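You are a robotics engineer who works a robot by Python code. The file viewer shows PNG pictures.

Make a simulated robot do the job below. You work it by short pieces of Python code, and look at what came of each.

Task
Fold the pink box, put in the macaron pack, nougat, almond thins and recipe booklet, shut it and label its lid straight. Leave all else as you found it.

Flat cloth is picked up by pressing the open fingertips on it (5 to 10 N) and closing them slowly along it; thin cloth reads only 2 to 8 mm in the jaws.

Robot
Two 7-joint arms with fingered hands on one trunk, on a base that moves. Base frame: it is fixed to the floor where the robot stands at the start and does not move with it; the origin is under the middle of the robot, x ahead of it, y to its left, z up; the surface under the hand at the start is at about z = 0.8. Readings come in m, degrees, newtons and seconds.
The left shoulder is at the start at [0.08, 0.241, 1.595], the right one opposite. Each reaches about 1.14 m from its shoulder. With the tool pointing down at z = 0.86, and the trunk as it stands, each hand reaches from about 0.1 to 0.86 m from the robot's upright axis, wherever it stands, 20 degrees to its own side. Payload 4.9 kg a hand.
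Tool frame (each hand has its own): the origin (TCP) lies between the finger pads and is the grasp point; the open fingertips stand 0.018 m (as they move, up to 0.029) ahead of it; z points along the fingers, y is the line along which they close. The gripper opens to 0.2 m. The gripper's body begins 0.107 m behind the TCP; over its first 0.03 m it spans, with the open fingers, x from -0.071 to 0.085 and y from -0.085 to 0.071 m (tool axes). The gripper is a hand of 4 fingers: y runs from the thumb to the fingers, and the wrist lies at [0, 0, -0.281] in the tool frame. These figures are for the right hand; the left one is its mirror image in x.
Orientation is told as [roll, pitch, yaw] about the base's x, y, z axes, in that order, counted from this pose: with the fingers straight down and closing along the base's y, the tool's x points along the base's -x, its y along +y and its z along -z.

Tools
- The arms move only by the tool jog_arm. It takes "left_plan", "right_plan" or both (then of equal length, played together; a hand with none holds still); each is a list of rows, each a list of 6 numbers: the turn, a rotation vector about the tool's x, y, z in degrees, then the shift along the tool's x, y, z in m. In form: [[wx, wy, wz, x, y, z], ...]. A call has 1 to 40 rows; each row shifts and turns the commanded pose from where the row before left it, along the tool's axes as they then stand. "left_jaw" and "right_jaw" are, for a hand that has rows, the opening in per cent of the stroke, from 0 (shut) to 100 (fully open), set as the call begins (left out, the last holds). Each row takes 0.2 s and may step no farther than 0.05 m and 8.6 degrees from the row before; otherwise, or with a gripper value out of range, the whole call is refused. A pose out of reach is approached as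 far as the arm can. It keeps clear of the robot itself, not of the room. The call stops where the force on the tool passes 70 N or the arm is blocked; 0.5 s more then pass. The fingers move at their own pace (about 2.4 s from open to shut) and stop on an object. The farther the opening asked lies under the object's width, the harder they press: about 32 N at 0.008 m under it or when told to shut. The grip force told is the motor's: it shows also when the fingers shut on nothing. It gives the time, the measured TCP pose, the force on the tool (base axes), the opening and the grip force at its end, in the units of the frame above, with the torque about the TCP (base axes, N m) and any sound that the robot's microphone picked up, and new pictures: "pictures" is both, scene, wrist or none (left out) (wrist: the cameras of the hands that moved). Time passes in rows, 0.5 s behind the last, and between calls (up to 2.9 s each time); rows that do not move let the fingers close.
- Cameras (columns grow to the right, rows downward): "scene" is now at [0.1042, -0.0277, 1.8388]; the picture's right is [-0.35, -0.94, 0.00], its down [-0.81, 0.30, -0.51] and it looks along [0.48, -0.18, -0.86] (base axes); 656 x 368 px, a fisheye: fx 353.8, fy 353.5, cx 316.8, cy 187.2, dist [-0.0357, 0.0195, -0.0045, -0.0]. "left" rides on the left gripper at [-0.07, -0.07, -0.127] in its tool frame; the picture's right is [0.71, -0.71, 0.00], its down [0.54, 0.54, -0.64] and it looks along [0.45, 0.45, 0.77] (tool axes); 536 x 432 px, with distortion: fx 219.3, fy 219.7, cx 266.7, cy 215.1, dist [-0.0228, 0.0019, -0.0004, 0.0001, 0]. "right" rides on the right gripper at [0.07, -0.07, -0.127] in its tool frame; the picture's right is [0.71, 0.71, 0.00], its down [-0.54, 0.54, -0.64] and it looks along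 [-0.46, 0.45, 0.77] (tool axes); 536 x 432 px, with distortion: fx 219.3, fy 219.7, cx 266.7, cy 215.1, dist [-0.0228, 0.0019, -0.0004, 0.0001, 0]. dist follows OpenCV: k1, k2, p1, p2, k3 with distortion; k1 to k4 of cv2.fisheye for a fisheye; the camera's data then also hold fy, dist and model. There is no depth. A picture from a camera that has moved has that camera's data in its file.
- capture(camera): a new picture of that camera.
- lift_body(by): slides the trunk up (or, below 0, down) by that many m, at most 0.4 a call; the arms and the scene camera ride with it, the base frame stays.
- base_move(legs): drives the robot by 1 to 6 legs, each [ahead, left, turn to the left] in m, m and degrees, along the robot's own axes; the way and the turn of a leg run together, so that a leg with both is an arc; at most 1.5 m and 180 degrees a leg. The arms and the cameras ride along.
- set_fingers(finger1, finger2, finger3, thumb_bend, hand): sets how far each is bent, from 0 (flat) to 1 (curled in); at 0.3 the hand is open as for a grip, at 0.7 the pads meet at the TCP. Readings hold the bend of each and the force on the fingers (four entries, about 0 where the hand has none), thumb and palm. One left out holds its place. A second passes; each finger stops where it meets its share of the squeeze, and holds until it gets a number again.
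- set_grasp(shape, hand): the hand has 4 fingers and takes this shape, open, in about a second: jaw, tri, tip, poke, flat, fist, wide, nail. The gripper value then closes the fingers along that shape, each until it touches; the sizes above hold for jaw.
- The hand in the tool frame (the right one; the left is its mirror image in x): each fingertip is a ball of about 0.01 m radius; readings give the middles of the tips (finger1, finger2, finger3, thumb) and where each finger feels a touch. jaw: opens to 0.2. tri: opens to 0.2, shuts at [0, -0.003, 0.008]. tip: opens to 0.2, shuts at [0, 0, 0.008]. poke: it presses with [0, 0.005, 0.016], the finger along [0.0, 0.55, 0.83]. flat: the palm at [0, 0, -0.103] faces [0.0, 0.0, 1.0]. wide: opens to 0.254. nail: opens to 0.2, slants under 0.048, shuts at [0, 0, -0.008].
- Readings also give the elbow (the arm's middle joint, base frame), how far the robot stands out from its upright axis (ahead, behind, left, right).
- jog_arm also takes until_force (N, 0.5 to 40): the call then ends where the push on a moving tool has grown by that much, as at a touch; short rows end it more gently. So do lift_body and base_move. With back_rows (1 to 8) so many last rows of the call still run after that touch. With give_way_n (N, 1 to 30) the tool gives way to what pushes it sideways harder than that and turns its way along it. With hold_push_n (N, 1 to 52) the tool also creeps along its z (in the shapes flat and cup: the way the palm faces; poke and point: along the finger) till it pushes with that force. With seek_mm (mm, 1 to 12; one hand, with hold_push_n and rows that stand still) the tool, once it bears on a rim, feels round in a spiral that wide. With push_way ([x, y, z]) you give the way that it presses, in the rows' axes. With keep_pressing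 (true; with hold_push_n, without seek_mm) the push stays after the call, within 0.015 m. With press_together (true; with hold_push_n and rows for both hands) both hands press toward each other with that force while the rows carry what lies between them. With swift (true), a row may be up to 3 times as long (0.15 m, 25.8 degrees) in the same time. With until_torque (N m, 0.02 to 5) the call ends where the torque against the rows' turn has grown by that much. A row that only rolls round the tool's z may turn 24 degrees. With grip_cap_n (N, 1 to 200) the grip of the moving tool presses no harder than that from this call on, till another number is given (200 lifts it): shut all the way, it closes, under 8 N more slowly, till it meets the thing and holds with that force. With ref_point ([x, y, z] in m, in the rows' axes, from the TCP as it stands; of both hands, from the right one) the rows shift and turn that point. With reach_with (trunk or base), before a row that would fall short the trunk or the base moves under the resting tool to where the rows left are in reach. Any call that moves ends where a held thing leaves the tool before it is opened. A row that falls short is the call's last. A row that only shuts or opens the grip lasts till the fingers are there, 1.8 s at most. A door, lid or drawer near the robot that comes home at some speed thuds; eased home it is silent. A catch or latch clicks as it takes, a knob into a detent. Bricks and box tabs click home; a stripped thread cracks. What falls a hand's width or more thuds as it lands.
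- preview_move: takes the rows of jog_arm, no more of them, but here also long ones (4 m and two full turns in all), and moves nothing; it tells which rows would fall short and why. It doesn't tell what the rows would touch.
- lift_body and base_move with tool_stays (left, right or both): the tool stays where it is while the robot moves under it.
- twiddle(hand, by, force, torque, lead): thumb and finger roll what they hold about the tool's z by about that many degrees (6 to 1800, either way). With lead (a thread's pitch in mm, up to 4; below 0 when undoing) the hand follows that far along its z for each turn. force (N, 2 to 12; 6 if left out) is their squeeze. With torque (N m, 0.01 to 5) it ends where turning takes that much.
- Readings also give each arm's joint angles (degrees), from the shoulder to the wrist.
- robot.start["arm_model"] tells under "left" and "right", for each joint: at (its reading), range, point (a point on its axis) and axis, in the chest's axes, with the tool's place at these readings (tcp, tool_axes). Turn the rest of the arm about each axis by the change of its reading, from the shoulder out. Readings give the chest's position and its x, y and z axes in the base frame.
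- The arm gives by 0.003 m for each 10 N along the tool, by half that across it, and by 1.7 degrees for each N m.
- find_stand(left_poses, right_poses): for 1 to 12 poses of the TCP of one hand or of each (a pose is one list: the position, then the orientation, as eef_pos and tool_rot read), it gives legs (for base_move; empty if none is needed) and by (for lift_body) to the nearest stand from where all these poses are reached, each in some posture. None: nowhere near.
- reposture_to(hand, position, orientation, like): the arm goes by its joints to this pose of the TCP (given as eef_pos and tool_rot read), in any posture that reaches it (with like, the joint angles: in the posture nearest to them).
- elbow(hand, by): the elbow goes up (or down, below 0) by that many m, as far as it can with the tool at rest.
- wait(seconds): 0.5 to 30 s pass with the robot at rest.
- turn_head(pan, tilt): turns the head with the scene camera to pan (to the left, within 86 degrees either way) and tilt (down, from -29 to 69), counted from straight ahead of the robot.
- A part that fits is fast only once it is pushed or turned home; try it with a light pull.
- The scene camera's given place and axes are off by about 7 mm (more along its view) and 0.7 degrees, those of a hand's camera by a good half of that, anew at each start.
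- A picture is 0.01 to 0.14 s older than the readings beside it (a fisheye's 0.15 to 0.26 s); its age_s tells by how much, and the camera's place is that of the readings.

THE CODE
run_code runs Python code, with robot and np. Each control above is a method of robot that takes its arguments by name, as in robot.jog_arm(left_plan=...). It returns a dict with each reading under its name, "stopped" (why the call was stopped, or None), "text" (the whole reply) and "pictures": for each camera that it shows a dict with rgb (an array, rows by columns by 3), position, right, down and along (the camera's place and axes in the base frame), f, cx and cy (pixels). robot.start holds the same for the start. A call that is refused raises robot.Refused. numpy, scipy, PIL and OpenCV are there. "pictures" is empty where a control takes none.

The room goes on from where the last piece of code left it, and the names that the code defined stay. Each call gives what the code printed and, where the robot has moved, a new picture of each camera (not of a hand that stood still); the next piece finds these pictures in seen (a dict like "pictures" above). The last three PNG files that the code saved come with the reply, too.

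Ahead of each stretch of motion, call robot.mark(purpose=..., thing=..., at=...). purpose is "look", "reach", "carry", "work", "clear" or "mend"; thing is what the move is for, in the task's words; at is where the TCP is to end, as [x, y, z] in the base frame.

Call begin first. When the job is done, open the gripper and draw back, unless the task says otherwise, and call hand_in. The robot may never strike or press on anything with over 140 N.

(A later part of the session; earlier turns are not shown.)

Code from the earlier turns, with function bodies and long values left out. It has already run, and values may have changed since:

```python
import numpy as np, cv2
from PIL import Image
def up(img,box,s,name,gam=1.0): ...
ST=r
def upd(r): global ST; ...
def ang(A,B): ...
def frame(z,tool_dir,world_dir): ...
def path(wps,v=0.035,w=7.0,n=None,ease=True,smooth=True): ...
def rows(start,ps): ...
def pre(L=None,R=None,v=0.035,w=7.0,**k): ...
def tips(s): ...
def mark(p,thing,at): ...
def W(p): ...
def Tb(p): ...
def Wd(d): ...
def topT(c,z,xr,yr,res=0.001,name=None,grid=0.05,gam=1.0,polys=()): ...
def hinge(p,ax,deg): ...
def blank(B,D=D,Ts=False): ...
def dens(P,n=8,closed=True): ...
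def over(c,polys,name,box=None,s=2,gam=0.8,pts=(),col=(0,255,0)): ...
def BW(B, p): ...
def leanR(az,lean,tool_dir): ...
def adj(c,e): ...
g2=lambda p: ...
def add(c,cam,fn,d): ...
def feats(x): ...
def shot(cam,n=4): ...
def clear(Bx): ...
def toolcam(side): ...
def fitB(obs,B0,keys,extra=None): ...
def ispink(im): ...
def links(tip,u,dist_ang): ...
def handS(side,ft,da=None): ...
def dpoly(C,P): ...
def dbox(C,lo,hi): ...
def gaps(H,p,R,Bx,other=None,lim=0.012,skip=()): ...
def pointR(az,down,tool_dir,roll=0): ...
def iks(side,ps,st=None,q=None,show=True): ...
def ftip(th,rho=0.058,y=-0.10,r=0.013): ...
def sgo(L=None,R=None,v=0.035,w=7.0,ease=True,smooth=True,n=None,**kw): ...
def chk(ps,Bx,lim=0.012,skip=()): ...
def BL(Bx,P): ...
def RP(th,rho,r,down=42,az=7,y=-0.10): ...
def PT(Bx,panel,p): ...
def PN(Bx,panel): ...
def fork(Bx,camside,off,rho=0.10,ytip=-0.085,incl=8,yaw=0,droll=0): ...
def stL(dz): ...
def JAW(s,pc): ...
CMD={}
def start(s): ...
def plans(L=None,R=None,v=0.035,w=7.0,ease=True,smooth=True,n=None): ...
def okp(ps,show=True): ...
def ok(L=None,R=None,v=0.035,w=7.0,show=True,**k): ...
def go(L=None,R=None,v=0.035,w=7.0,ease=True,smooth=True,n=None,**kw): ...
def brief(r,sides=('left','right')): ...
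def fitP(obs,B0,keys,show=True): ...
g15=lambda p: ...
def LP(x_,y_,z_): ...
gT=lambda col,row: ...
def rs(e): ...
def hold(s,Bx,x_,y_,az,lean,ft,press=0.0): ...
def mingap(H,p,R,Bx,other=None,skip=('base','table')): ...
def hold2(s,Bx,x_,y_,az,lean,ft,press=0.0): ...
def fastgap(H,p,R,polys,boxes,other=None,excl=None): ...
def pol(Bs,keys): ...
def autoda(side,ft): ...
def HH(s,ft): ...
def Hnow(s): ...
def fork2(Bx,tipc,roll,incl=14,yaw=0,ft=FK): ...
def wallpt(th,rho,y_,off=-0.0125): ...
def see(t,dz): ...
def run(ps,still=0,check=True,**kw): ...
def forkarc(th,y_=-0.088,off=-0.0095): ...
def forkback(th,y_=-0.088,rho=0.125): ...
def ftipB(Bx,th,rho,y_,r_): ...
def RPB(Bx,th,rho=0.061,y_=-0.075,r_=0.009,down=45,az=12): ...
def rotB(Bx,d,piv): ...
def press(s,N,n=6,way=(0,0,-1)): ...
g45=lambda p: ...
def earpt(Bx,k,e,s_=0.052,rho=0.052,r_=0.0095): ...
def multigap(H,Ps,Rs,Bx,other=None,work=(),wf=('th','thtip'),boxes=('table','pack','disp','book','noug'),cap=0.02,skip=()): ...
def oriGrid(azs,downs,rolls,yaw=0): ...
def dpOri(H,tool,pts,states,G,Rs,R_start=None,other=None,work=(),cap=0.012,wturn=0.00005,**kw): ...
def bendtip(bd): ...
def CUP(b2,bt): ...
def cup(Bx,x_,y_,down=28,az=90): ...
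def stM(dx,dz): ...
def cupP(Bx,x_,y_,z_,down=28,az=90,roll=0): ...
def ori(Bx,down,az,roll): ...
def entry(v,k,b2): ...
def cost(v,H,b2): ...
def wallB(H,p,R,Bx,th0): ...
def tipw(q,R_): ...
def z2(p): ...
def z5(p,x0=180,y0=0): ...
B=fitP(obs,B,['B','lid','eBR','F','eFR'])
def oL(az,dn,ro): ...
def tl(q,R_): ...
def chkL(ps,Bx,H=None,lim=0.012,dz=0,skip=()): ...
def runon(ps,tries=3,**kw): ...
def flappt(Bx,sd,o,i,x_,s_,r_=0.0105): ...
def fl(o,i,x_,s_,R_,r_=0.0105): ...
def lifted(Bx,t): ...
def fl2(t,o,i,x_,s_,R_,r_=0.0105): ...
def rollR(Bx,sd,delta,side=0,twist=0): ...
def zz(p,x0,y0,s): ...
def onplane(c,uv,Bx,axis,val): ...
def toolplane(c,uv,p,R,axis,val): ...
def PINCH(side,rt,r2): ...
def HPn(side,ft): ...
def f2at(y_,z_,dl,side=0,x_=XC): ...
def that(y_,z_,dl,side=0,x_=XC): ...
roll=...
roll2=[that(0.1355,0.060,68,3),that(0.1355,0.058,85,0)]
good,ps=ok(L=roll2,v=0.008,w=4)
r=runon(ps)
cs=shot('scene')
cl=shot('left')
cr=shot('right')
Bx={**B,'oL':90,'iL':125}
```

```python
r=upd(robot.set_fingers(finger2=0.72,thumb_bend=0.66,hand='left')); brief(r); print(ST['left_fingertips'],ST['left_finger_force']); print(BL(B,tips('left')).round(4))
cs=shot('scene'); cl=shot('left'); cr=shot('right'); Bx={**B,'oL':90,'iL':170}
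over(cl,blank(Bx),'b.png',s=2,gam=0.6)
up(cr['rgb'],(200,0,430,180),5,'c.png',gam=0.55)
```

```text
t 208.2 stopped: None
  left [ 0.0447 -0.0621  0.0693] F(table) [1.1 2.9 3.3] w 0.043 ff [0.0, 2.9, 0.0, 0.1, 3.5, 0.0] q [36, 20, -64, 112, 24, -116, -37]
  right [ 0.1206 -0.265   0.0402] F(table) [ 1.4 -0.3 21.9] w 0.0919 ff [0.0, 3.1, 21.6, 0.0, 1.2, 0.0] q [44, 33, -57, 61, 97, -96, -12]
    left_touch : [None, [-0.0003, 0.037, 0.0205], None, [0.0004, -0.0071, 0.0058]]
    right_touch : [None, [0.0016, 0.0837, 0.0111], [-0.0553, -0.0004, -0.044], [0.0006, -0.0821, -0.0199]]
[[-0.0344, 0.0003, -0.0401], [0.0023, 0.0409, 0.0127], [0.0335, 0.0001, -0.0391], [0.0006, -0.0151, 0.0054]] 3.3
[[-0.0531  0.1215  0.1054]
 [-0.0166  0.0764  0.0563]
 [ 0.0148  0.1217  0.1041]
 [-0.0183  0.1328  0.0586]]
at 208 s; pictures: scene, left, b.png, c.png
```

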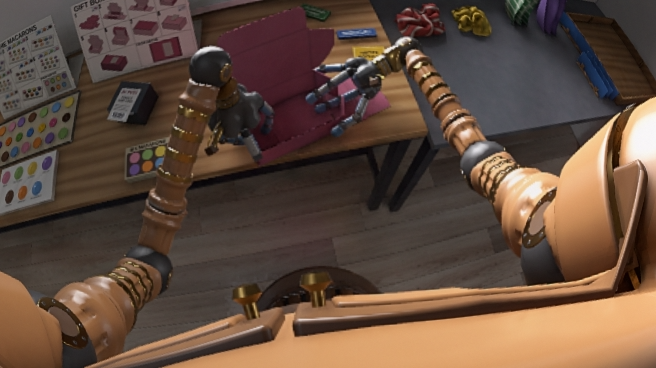

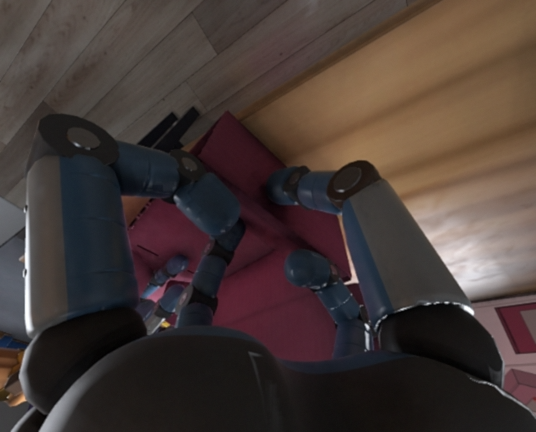

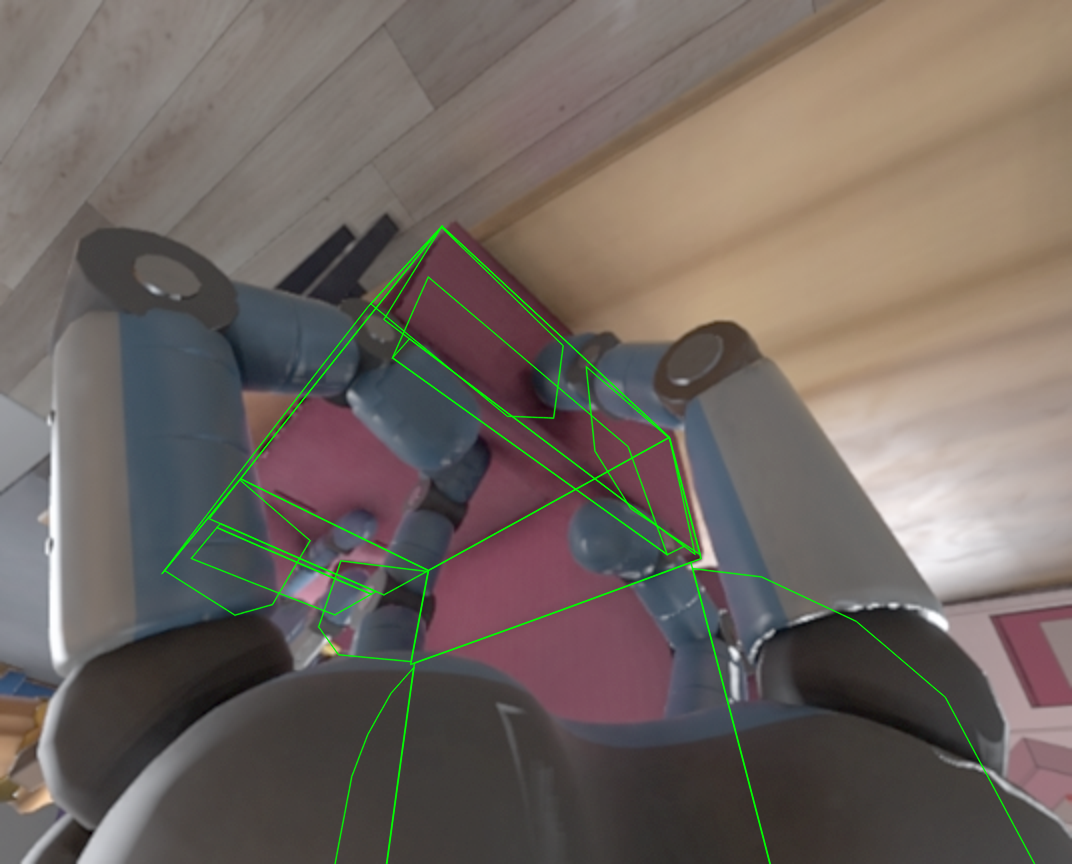

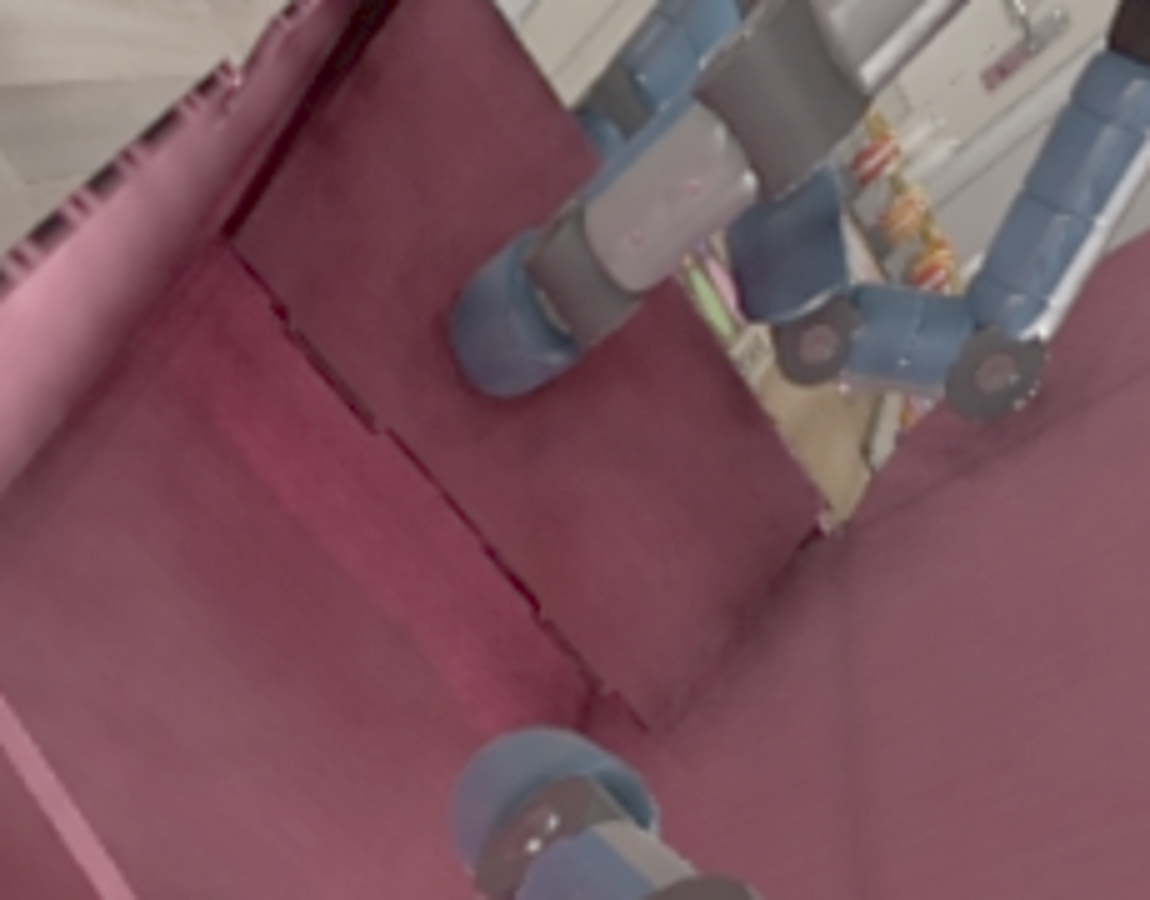

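```python
r=upd(robot.wait(seconds=1.0)); brief(r,('left',)); print(ST['left_fingertips'],ST['left_finger_force'],ST['left_bend']); print(BL(B,tips('left')).round(4))
```

```text
t 209.2 stopped: None
  left [ 0.0448 -0.0622  0.0692] F(table) [1.1 2.2 2.4] w 0.0432 ff [0.0, 2.7, 0.0, 0.0, 3.5, 0.1] q [36, 20, -64, 112, 24, -116, -37]
    left_touch : [None, [0.0009, 0.0374, 0.021], None, [0.0007, -0.0079, 0.0052]]
    right_touch : [None, [0.0012, 0.0841, 0.0114], [-0.0546, 0.0, -0.0444], [0.0013, -0.0827, -0.0204]]
[[-0.0344, 0.0003, -0.0401], [0.0013, 0.0399, 0.0128], [0.0335, 0.0001, -0.0391], [0.0006, -0.0151, 0.0054]] 3.4 [0.75, 0.57, 0.75, 0.66]
[[-0.0531  0.1214  0.1053]
 [-0.0176  0.0773  0.056 ]
 [ 0.0148  0.1216  0.104 ]
 [-0.0183  0.1327  0.0585]]
at 209 s; pictures: scene
```

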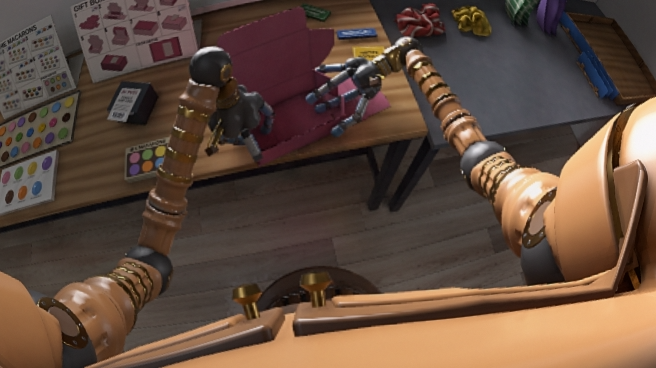

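```python
for k in range(3):
    r=upd(robot.set_fingers(finger2=0.72,thumb_bend=0.66,hand='left')); brief(r,('left',)); print(ST['left_fingertips'],ST['left_finger_force']); print(BL(B,tips('left'))[[1,3]].round(4))
    if max(r['left_finger forces'])>20: break
cs=shot('scene'); cl=shot('left'); cr=shot('right'); Bx={**B,'oL':90,'iL':170}
over(cl,blank(Bx),'b.png',s=2,gam=0.6)
up(cr['rgb'],(200,0,430,180),5,'c.png',gam=0.55)
```

```text
t 210.0 stopped: None
  left [ 0.0432 -0.0642  0.0683] F(table) [0.8 1.3 2.5] w 0.0414 ff [0.0, 3.5, 0.1, 0.1, 4.5, 0.0] q [36, 20, -64, 112, 24, -115, -37]
    left_touch : [None, [0.0011, 0.0292, 0.0192], None, [-0.0007, -0.0081, 0.0037]]
    right_touch : [None, [0.0013, 0.0842, 0.0112], [-0.054, -0.0002, -0.0432], [0.0013, -0.0833, -0.0201]]
[[-0.0344, 0.0003, -0.0401], [0.0013, 0.0348, 0.0144], [0.0335, 0.0001, -0.0391], [0.0, -0.0148, 0.0028]] 4.3
[[-0.0196  0.0806  0.0531]
 [-0.0209  0.1311  0.0602]]
t 211.2 stopped: None
  left [ 0.0439 -0.0616  0.07  ] F(table) [-1.4  4.9  0.6] w 0.0374 ff [0.1, 3.6, 0.0, 0.0, 13.3, 0.1] q [36, 20, -64, 112, 24, -116, -37]
    left_touch : [None, [0.002, 0.0239, 0.0174], None, [0.0001, -0.0029, 0.0001]]
    right_touch : [None, [0.0004, 0.0832, 0.0102], [-0.0549, 0.0003, -0.0439], [0.0018, -0.0826, -0.0213]]
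[[-0.0344, 0.0003, -0.0401], [0.001, 0.0313, 0.0147], [0.0335, 0.0001, -0.0391], [0.0006, -0.0095, -0.0011]] 8.7
[[-0.0186  0.0864  0.0542]
 [-0.0189  0.1285  0.0662]]
t 212.6 stopped: None
  left [ 0.044  -0.0665  0.0672] F(table) [ 0.6 -1.3  0.2] w 0.0632 ff [0.0, 3.5, 0.0, 0.0, 0.1, 0.0] q [36, 20, -64, 112, 24, -115, -37]
    left_touch : [None, [0.0007, 0.0166, 0.0165], None, None]
    right_touch : [None, [0.0008, 0.084, 0.0106], [-0.0549, 0.0, -0.0444], [0.0016, -0.084, -0.0195]]
[[-0.0344, 0.0003, -0.0401], [0.0006, 0.0235, 0.0118], [0.0335, 0.0001, -0.0391], [-0.0004, -0.0468, 0.0132]] 1.6
[[-0.0202  0.0897  0.0536]
 [-0.021   0.1596  0.0458]]
at 213 s; pictures: scene, left, b.png, c.png
```

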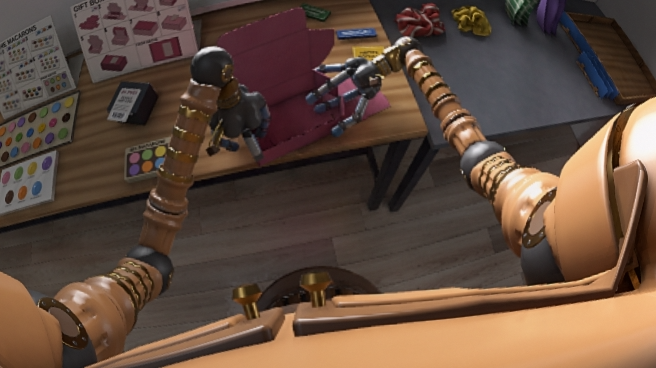

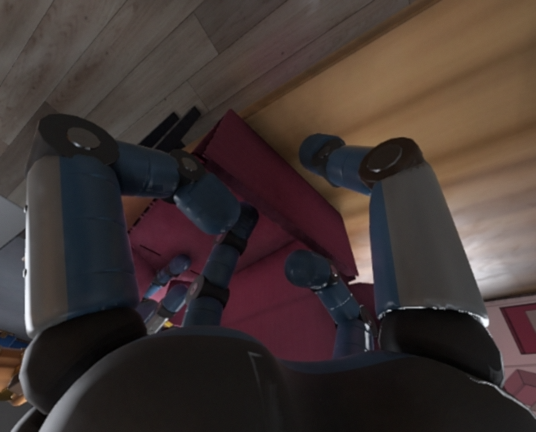

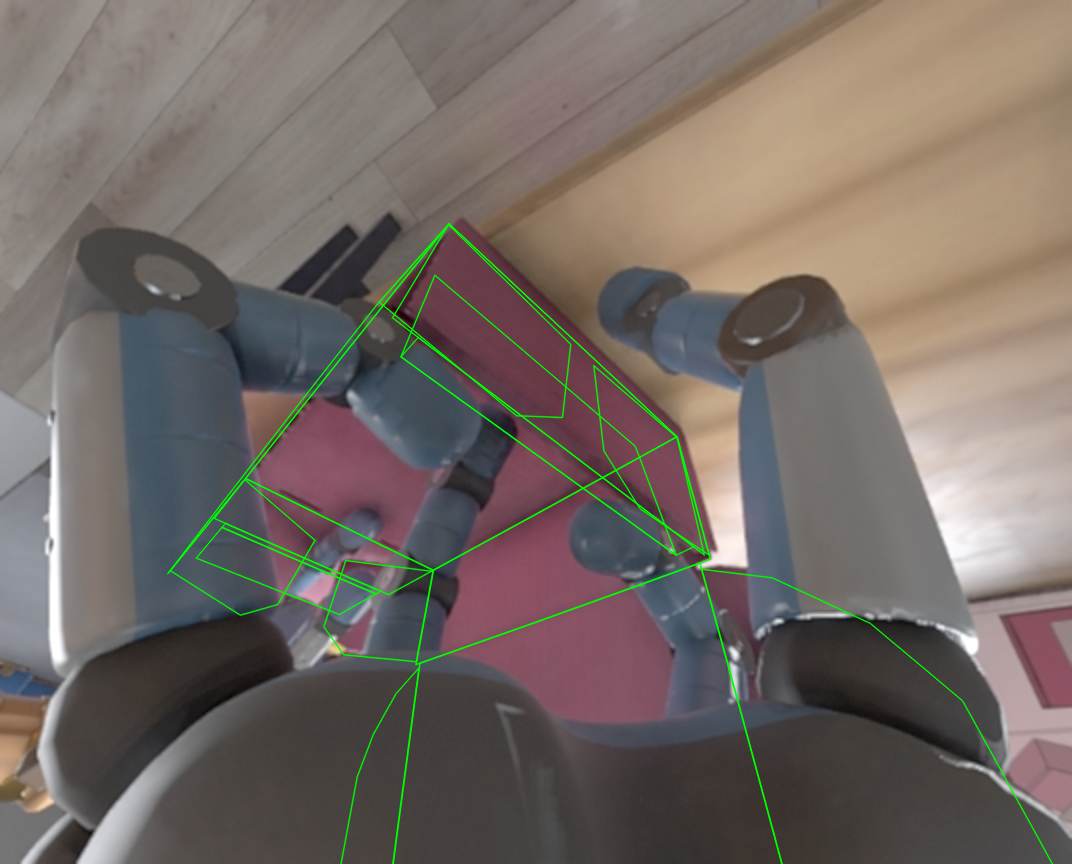

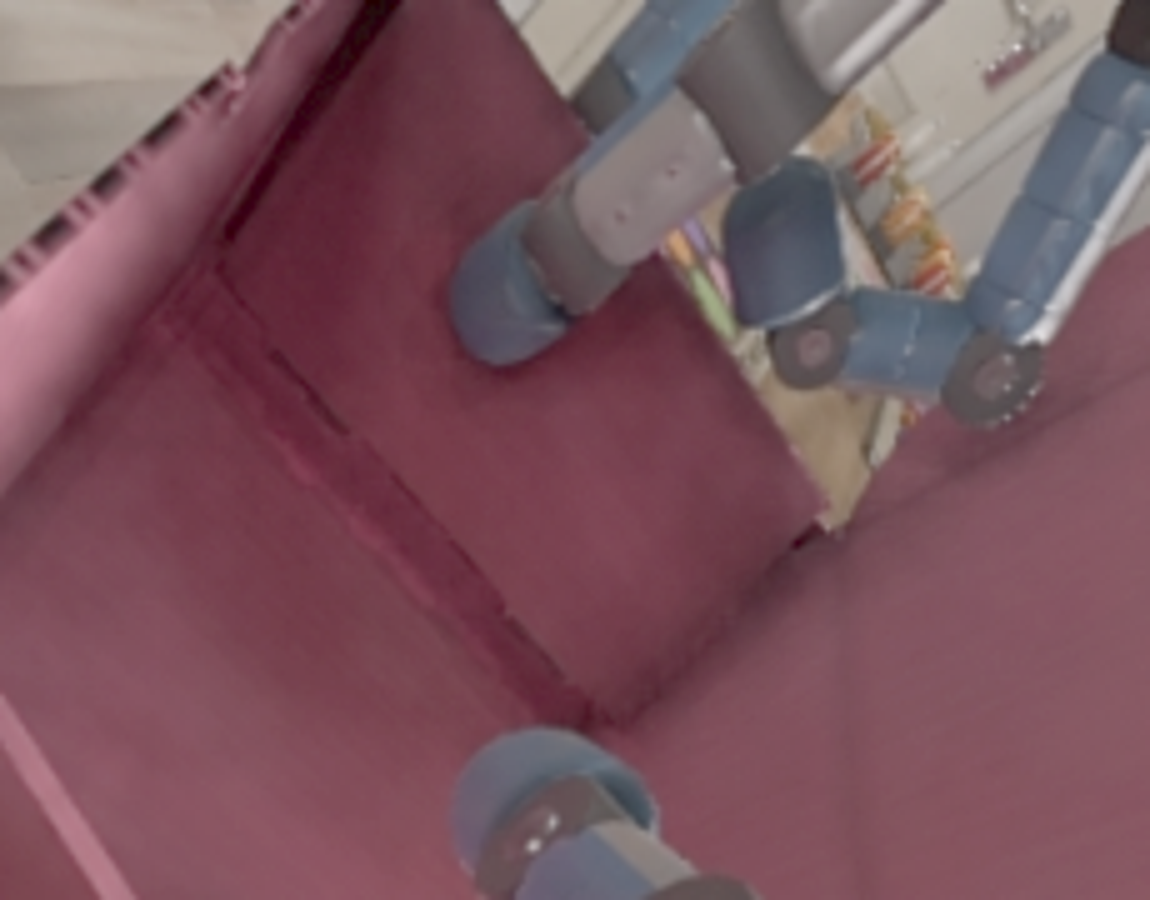

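```python
r=upd(robot.set_fingers(finger2=0.75,thumb_bend=0.70,hand='left')); brief(r,('left',)); print(ST['left_fingertips'],ST['left_finger_force'],ST['left_bend']); print(BL(B,tips('left'))[[1,3]].round(4))
cs=shot('scene'); cl=shot('left'); cr=shot('right'); Bx={**B,'oL':90,'iL':170}
over(cl,blank(Bx),'b.png',s=2,gam=0.6)
up(cr['rgb'],(200,0,430,180),5,'c.png',gam=0.55)
```

```text
t 213.9 stopped: None
  left [ 0.0426 -0.0614  0.068 ] F(table) [-0.5 -0.4  0.4] w 0.046 ff [0.0, 11.0, 0.1, 0.0, 19.1, 0.0] q [36, 20, -64, 112, 24, -116, -37]
    left_touch : [None, [-0.0004, 0.0133, 0.012], None, [-0.0001, -0.0051, 0.0112]]
    right_touch : [None, [0.0014, 0.0832, 0.0107], [-0.0546, 0.0001, -0.0434], [0.0012, -0.0829, -0.0197]]
[[-0.0344, 0.0003, -0.0401], [-0.0001, 0.019, 0.0104], [0.0335, 0.0001, -0.0391], [0.0, -0.0106, 0.0095]] 15.5 [0.75, 0.65, 0.75, 0.72]
[[-0.021   0.0996  0.0553]
 [-0.0209  0.1292  0.0536]]
at 214 s; pictures: scene, left, b.png, c.png
```

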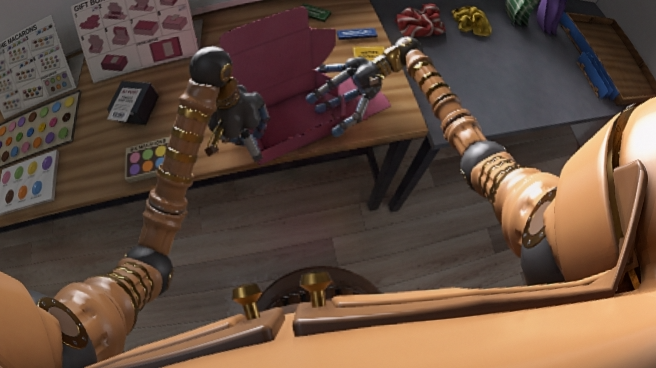

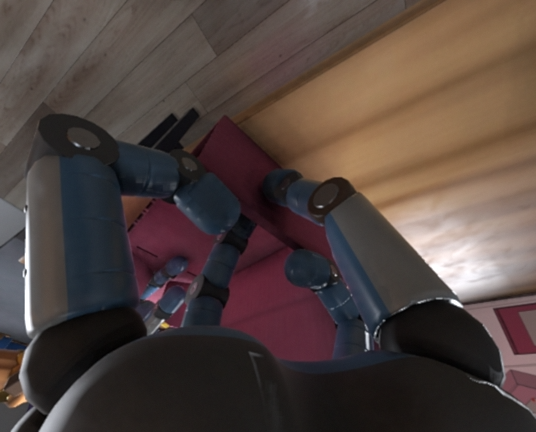

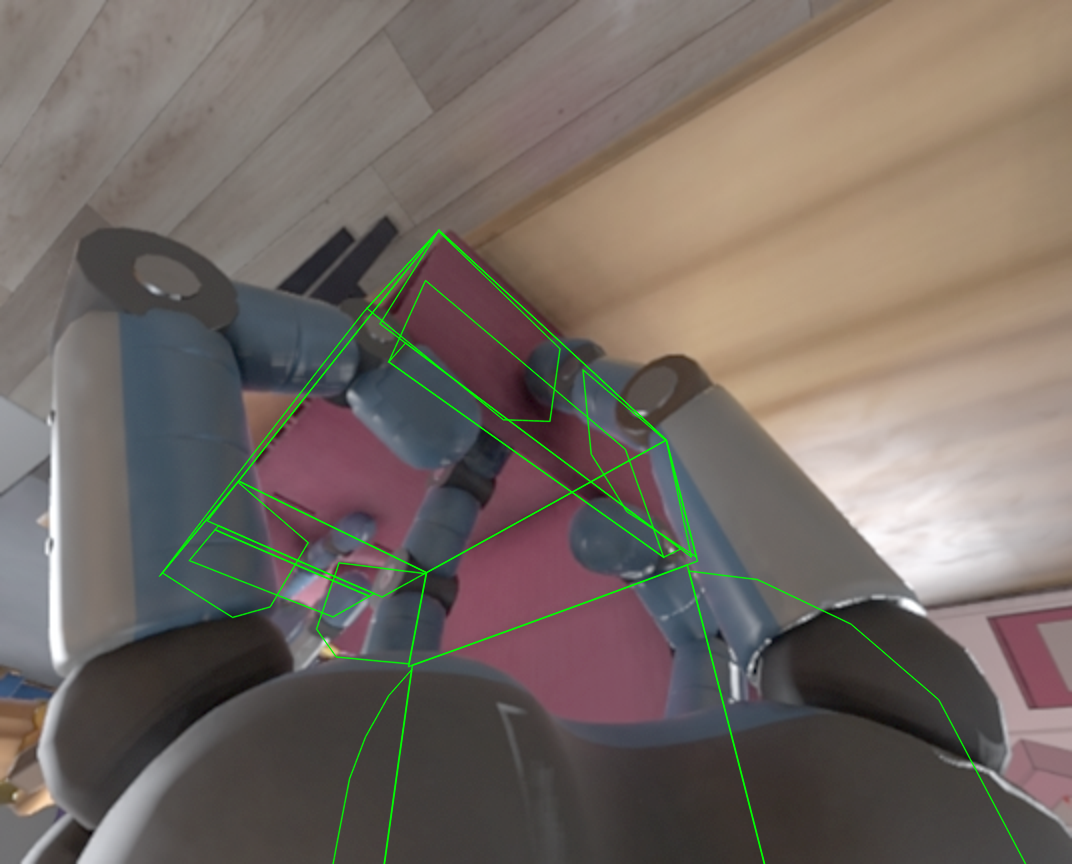

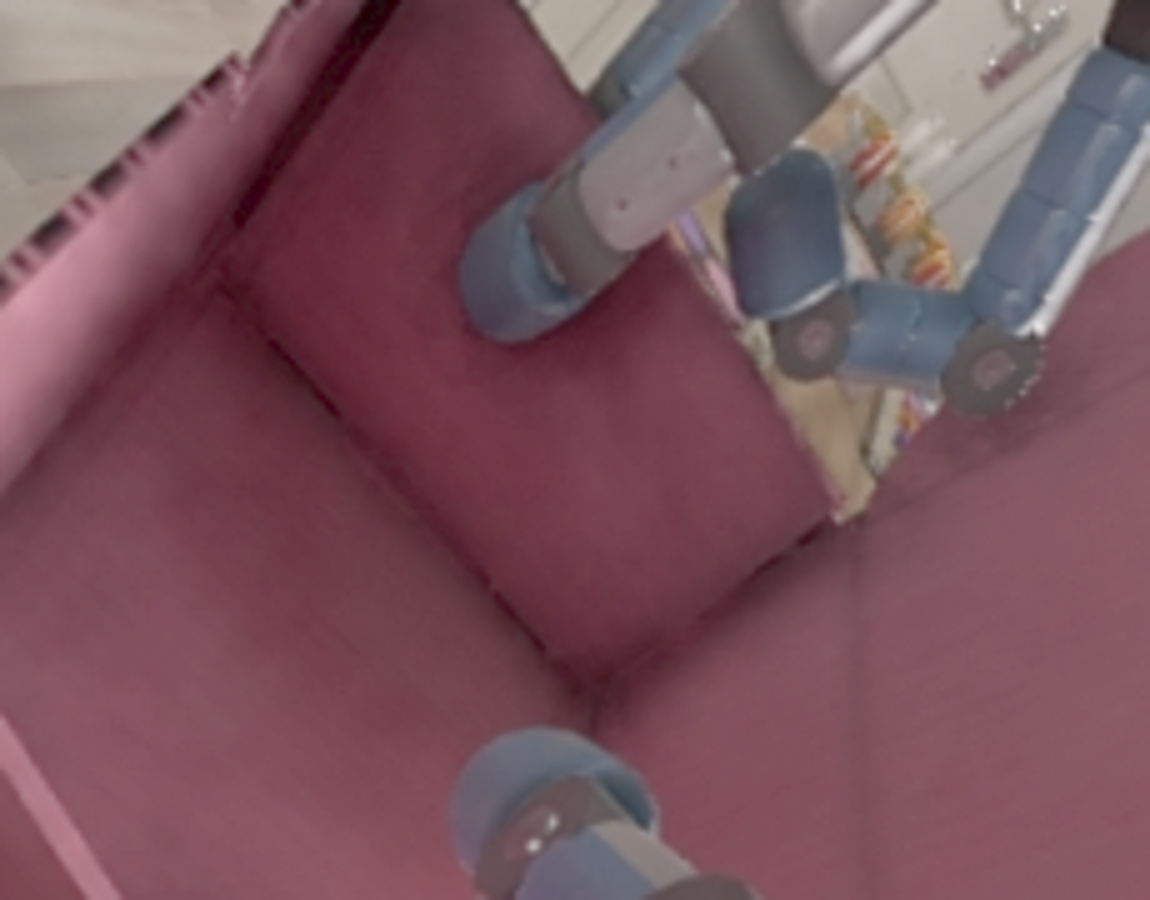

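```python
up(cr['rgb'],(230,20,380,150),8,'a.png',gam=0.5)
g=cr['rgb'][20:150,230:380].astype(float).sum(2); g=np.clip((g-np.percentile(g,1))/(np.percentile(g,75)-np.percentile(g,1)),0,1)
Image.fromarray((g*255).astype(np.uint8)).resize((1200,1040),Image.BICUBIC).save('b.png')
pts=[BW(B,[x_,y_,0.001]) for x_ in (-0.058,-0.026,0.026,0.058) for y_ in (0.1177,0.0977)]
over(cr,blank({**B,'oL':90,'iL':180}),'c.png',box=(230,20,380,150),s=8,gam=0.5,pts=pts)
```

```text
at 214 s; pictures: a.png, b.png, c.png
```

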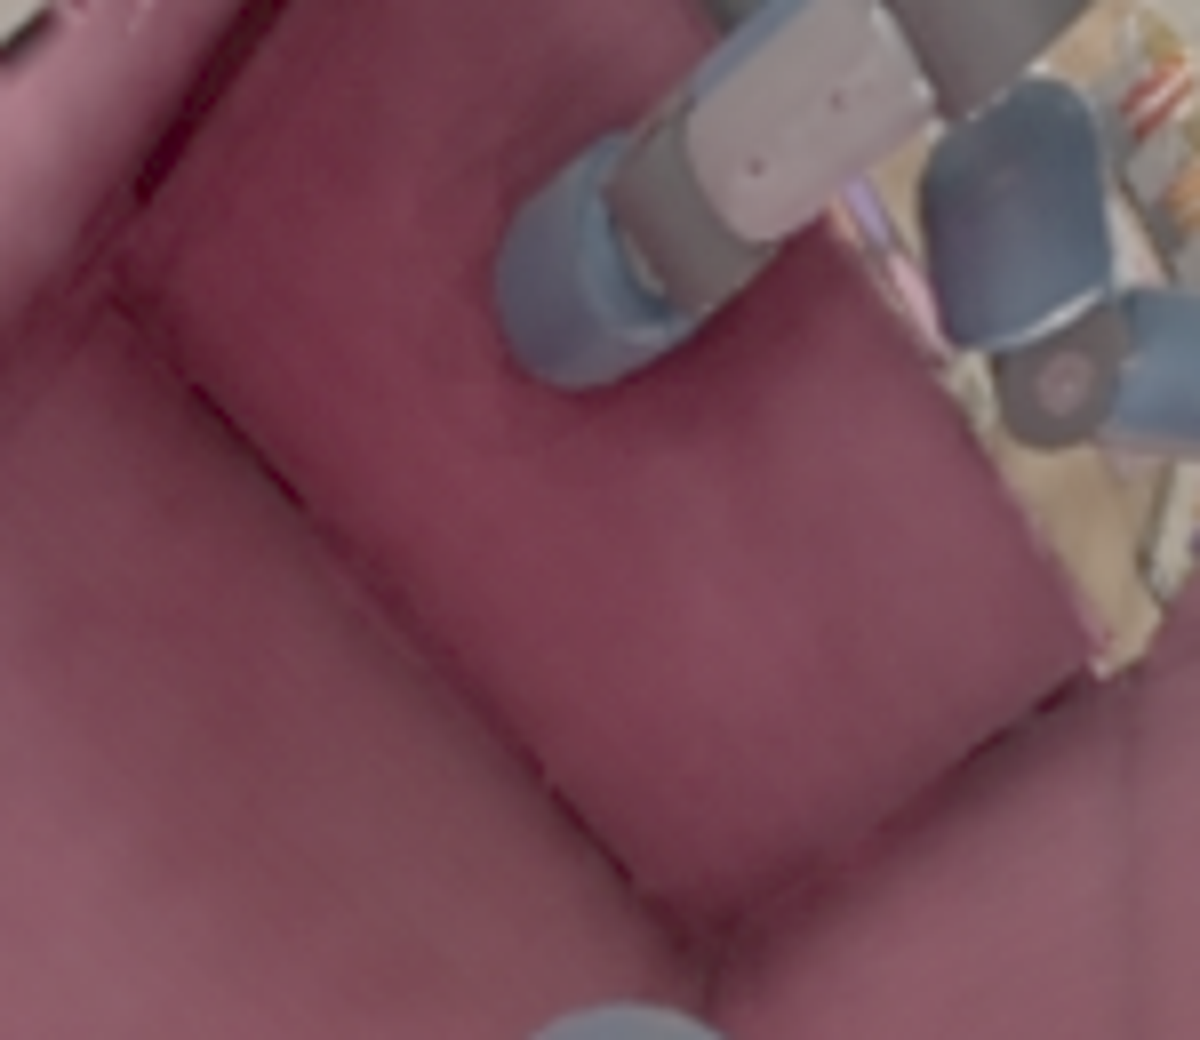

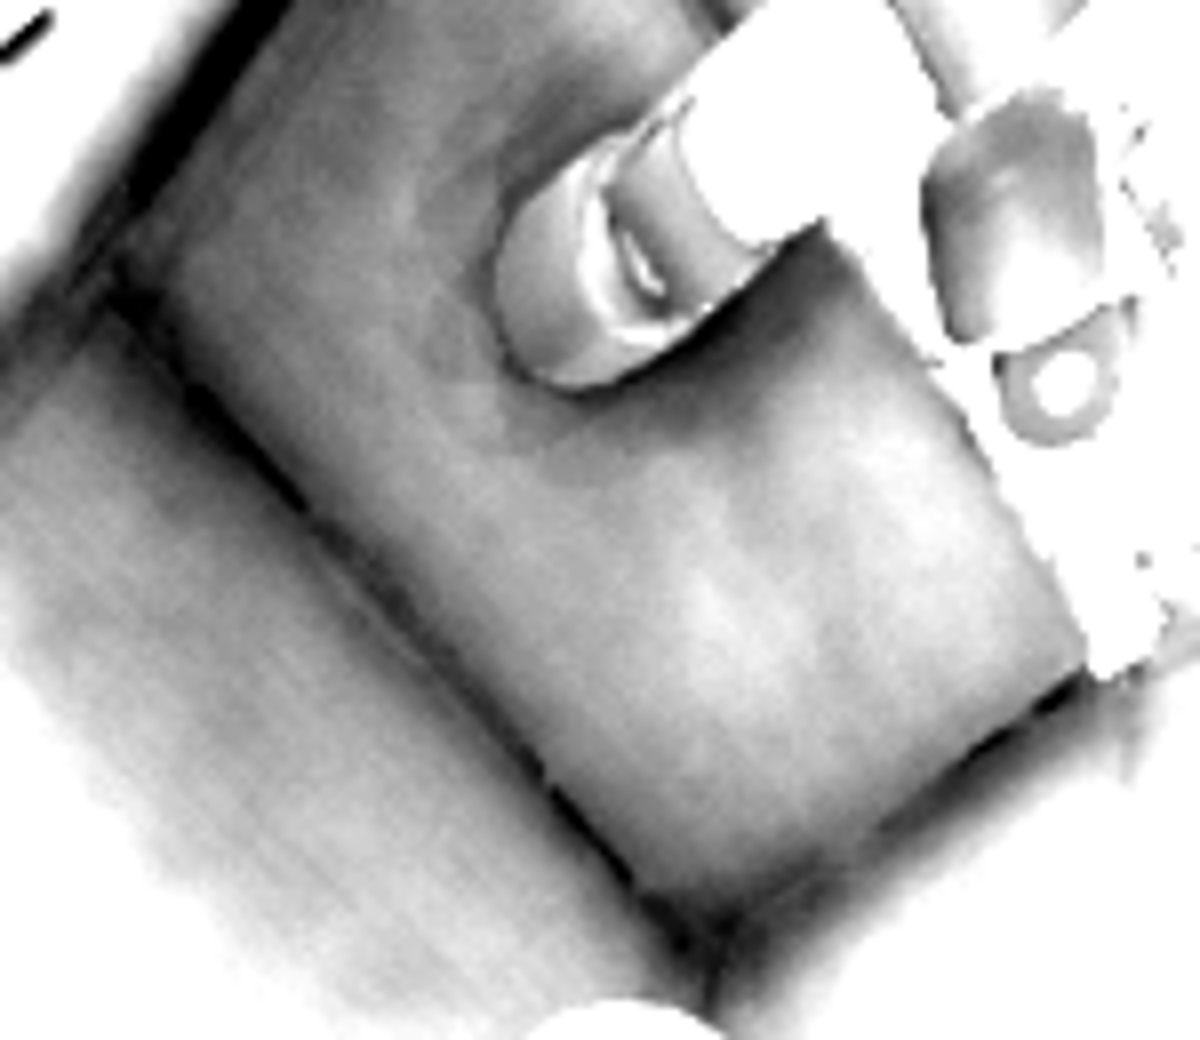

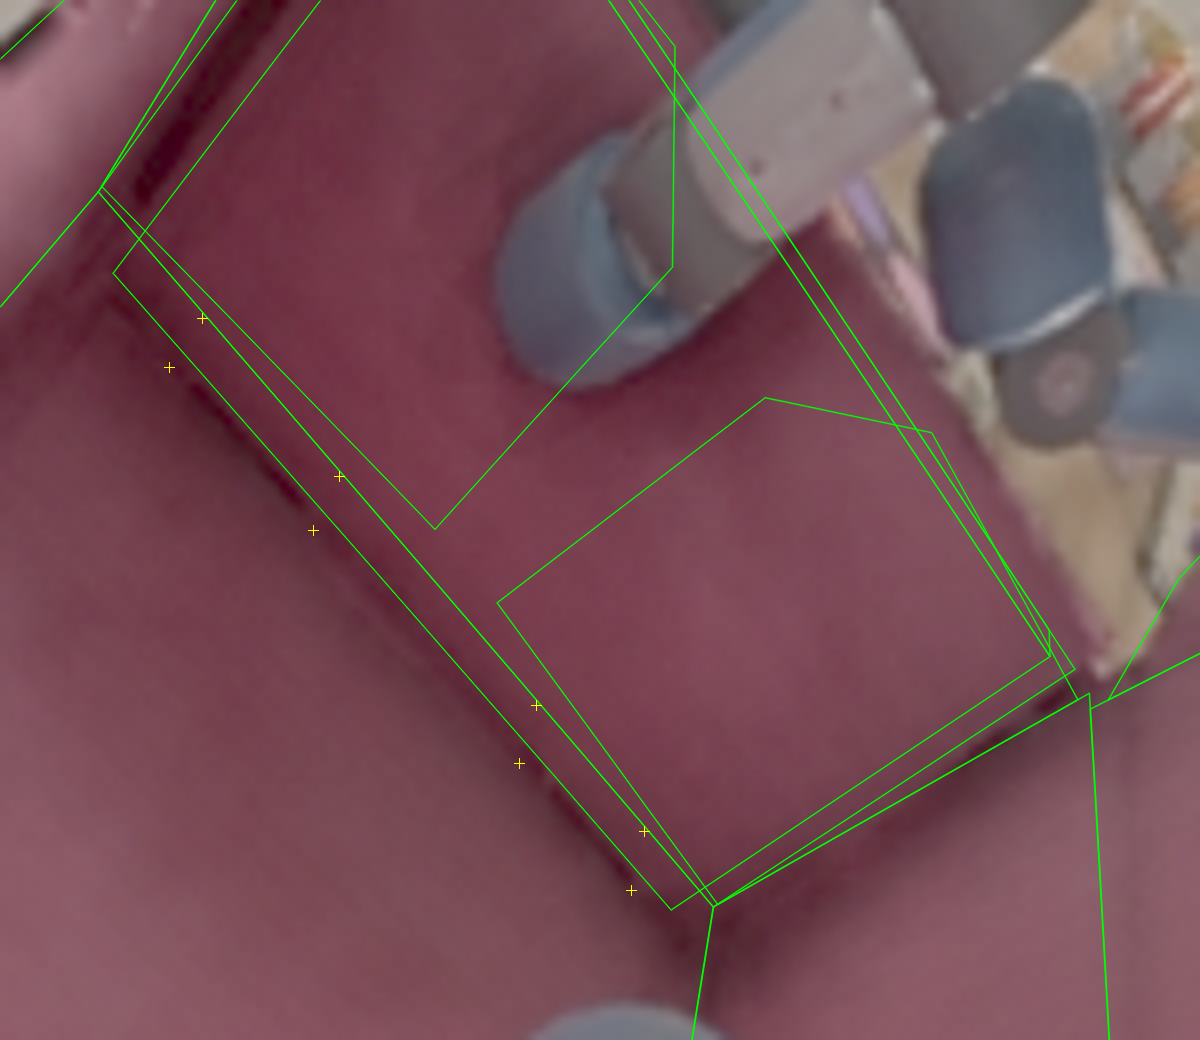

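```python
def look(Bx):
    global cs,cl,cr
    cs=shot('scene'); cl=shot('left'); cr=shot('right')
    pts=[BW(B,[x_,y_,0.001]) for x_ in (-0.058,-0.026,0.026,0.058) for y_ in (0.1177,0.0977)]
    over(cr,[],'c.png',box=(220,0,400,160),s=6,gam=0.5,pts=pts)
    over(cl,blank(Bx),'b.png',s=2,gam=0.6)
r=upd(robot.set_fingers(finger2=0.8,thumb_bend=0.77,hand='left')); brief(r); print(ST['left_fingertips'],ST['left_finger_force'],ST['left_bend']); print(BL(B,tips('left'))[[1,3]].round(4))
look({**B,'oL':90,'iL':180})
```

```text
t 214.8 stopped: None
  left [ 0.0427 -0.0611  0.0683] F(table) [-4.9  9.2  1.9] w 0.0461 ff [0.0, 12.9, 0.0, 0.0, 22.9, 0.0] q [36, 20, -64, 112, 24, -116, -37]
  right [ 0.1208 -0.2653  0.0403] F(table) [ 1.8 -2.2 21.3] w 0.0918 ff [0.0, 3.0, 20.4, 0.0, 1.0, 0.0] q [44, 33, -57, 61, 97, -96, -12]
    left_touch : [None, [-0.0006, 0.0132, 0.0117], None, [0.0005, -0.0038, 0.0108]]
    right_touch : [None, [0.0015, 0.0831, 0.0106], [-0.0546, 0.0002, -0.0447], [0.0006, -0.0829, -0.0202]]
[[-0.0344, 0.0003, -0.0401], [0.0002, 0.0201, 0.011], [0.0335, 0.0001, -0.0391], [0.0, -0.0106, 0.0095]] 17.3 [0.75, 0.65, 0.75, 0.75]
[[-0.0205  0.0988  0.0551]
 [-0.0207  0.1295  0.0539]]
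at 215 s; pictures: scene, c.png, b.png
```

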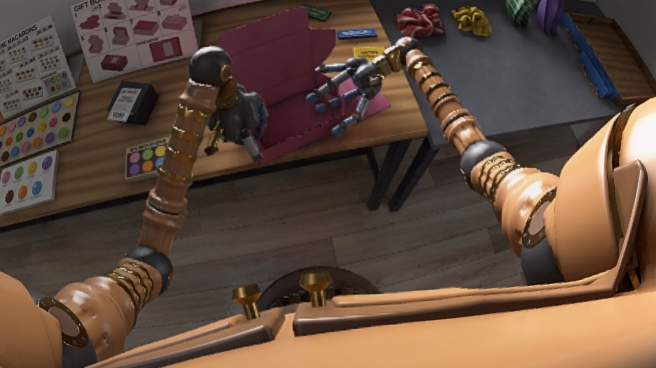

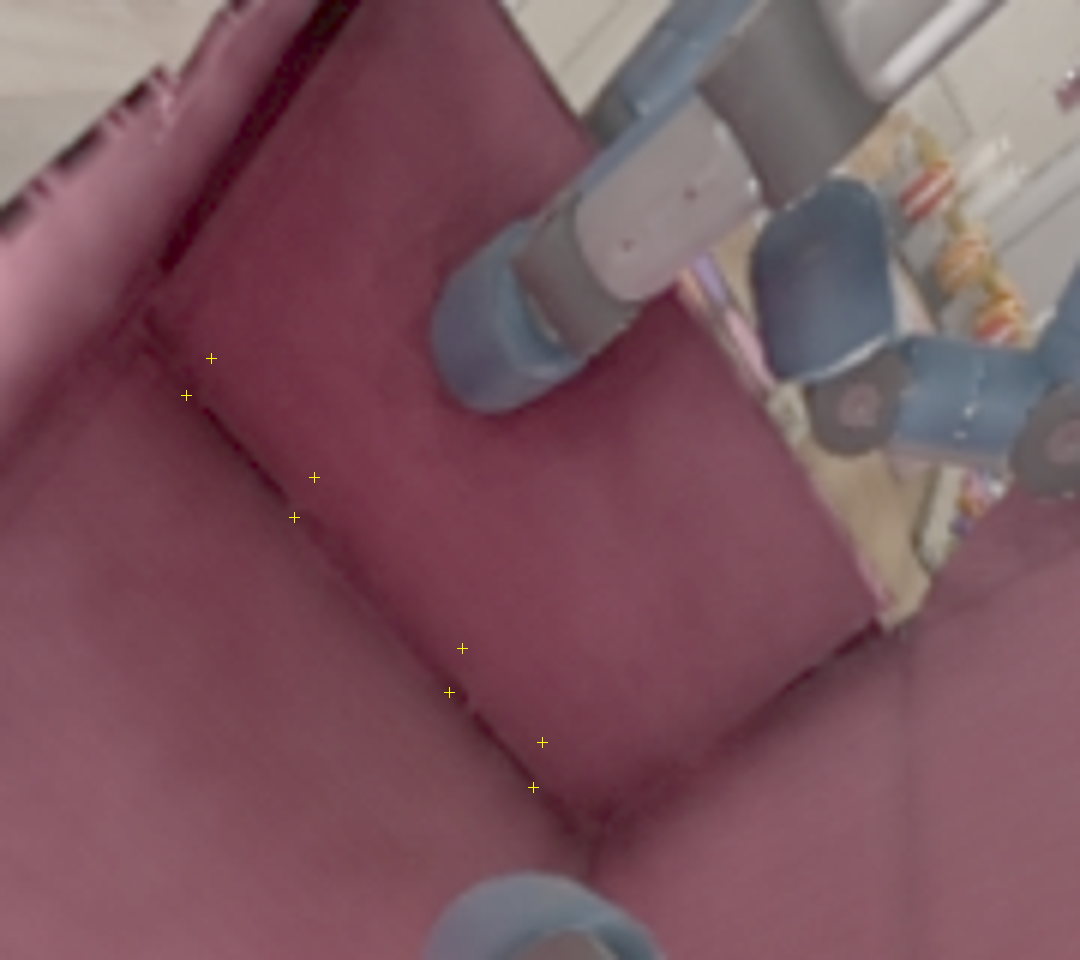

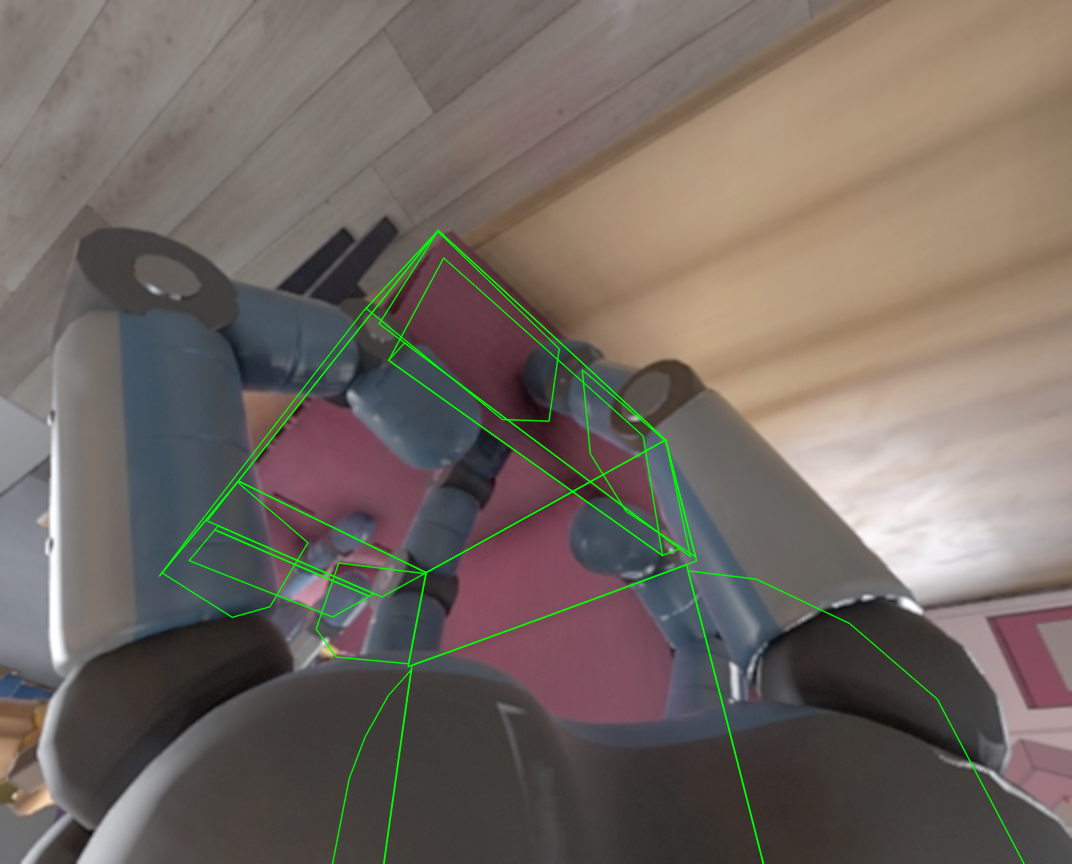

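```python
CMD.pop('left',None)
thN=np.array(ST['left_fingertips'][3])
R_=rollR(B,'L',73,0); tgt=(BW(B,[-0.019,0.1335,0.0515])-R_@thN,R_)
good,ps=ok(L=[tgt],v=0.002,w=2,ease=False)
r=run(ps); print(ST['left_fingertips'],ST['left_finger_force'],ST['left_bend']); print(BL(B,tips('left'))[[1,3]].round(4)); brief(r,('right',))
look({**B,'oL':90,'iL':180})
```

```text
{'left': 7} ['every row is in reach']
  err left [ 2.  -1.5 -0.3] 0.3
t 216.6 stopped: None
  left [ 0.0446 -0.056   0.0674] F(table) [-4.8  7.3  1. ] w 0.0444 ff [0.0, 13.6, 0.0, 0.0, 21.5, 0.0] q [45, 12, -62, 116, 26, -110, -46]
    left_touch : [None, [0.0, 0.0156, 0.0123], None, [0.0009, -0.0016, 0.0112]]
    right_touch : [None, [0.0016, 0.0841, 0.0108], [-0.055, -0.0008, -0.0446], None]
[[-0.0344, 0.0003, -0.0401], [0.0, 0.0234, 0.0115], [0.0335, 0.0001, -0.0391], [-0.0012, -0.0069, 0.0087]] 16.9 [0.75, 0.63, 0.75, 0.78]
[[-0.0175  0.0985  0.0592]
 [-0.0186  0.1283  0.0531]]
t 216.6 stopped: None
  right [ 0.1205 -0.2656  0.0401] F(table) [ 2.6 -2.1 21.5] w 0.0952 ff [0.0, 3.1, 20.7, 0.1, 0.0, 0.0] q [44, 33, -57, 61, 97, -96, -12]
    left_touch : [None, [0.0, 0.0156, 0.0123], None, [0.0009, -0.0016, 0.0112]]
    right_touch : [None, [0.0016, 0.0841, 0.0108], [-0.055, -0.0008, -0.0446], None]
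at 217 s; pictures: scene, right, left, c.png, b.png
```

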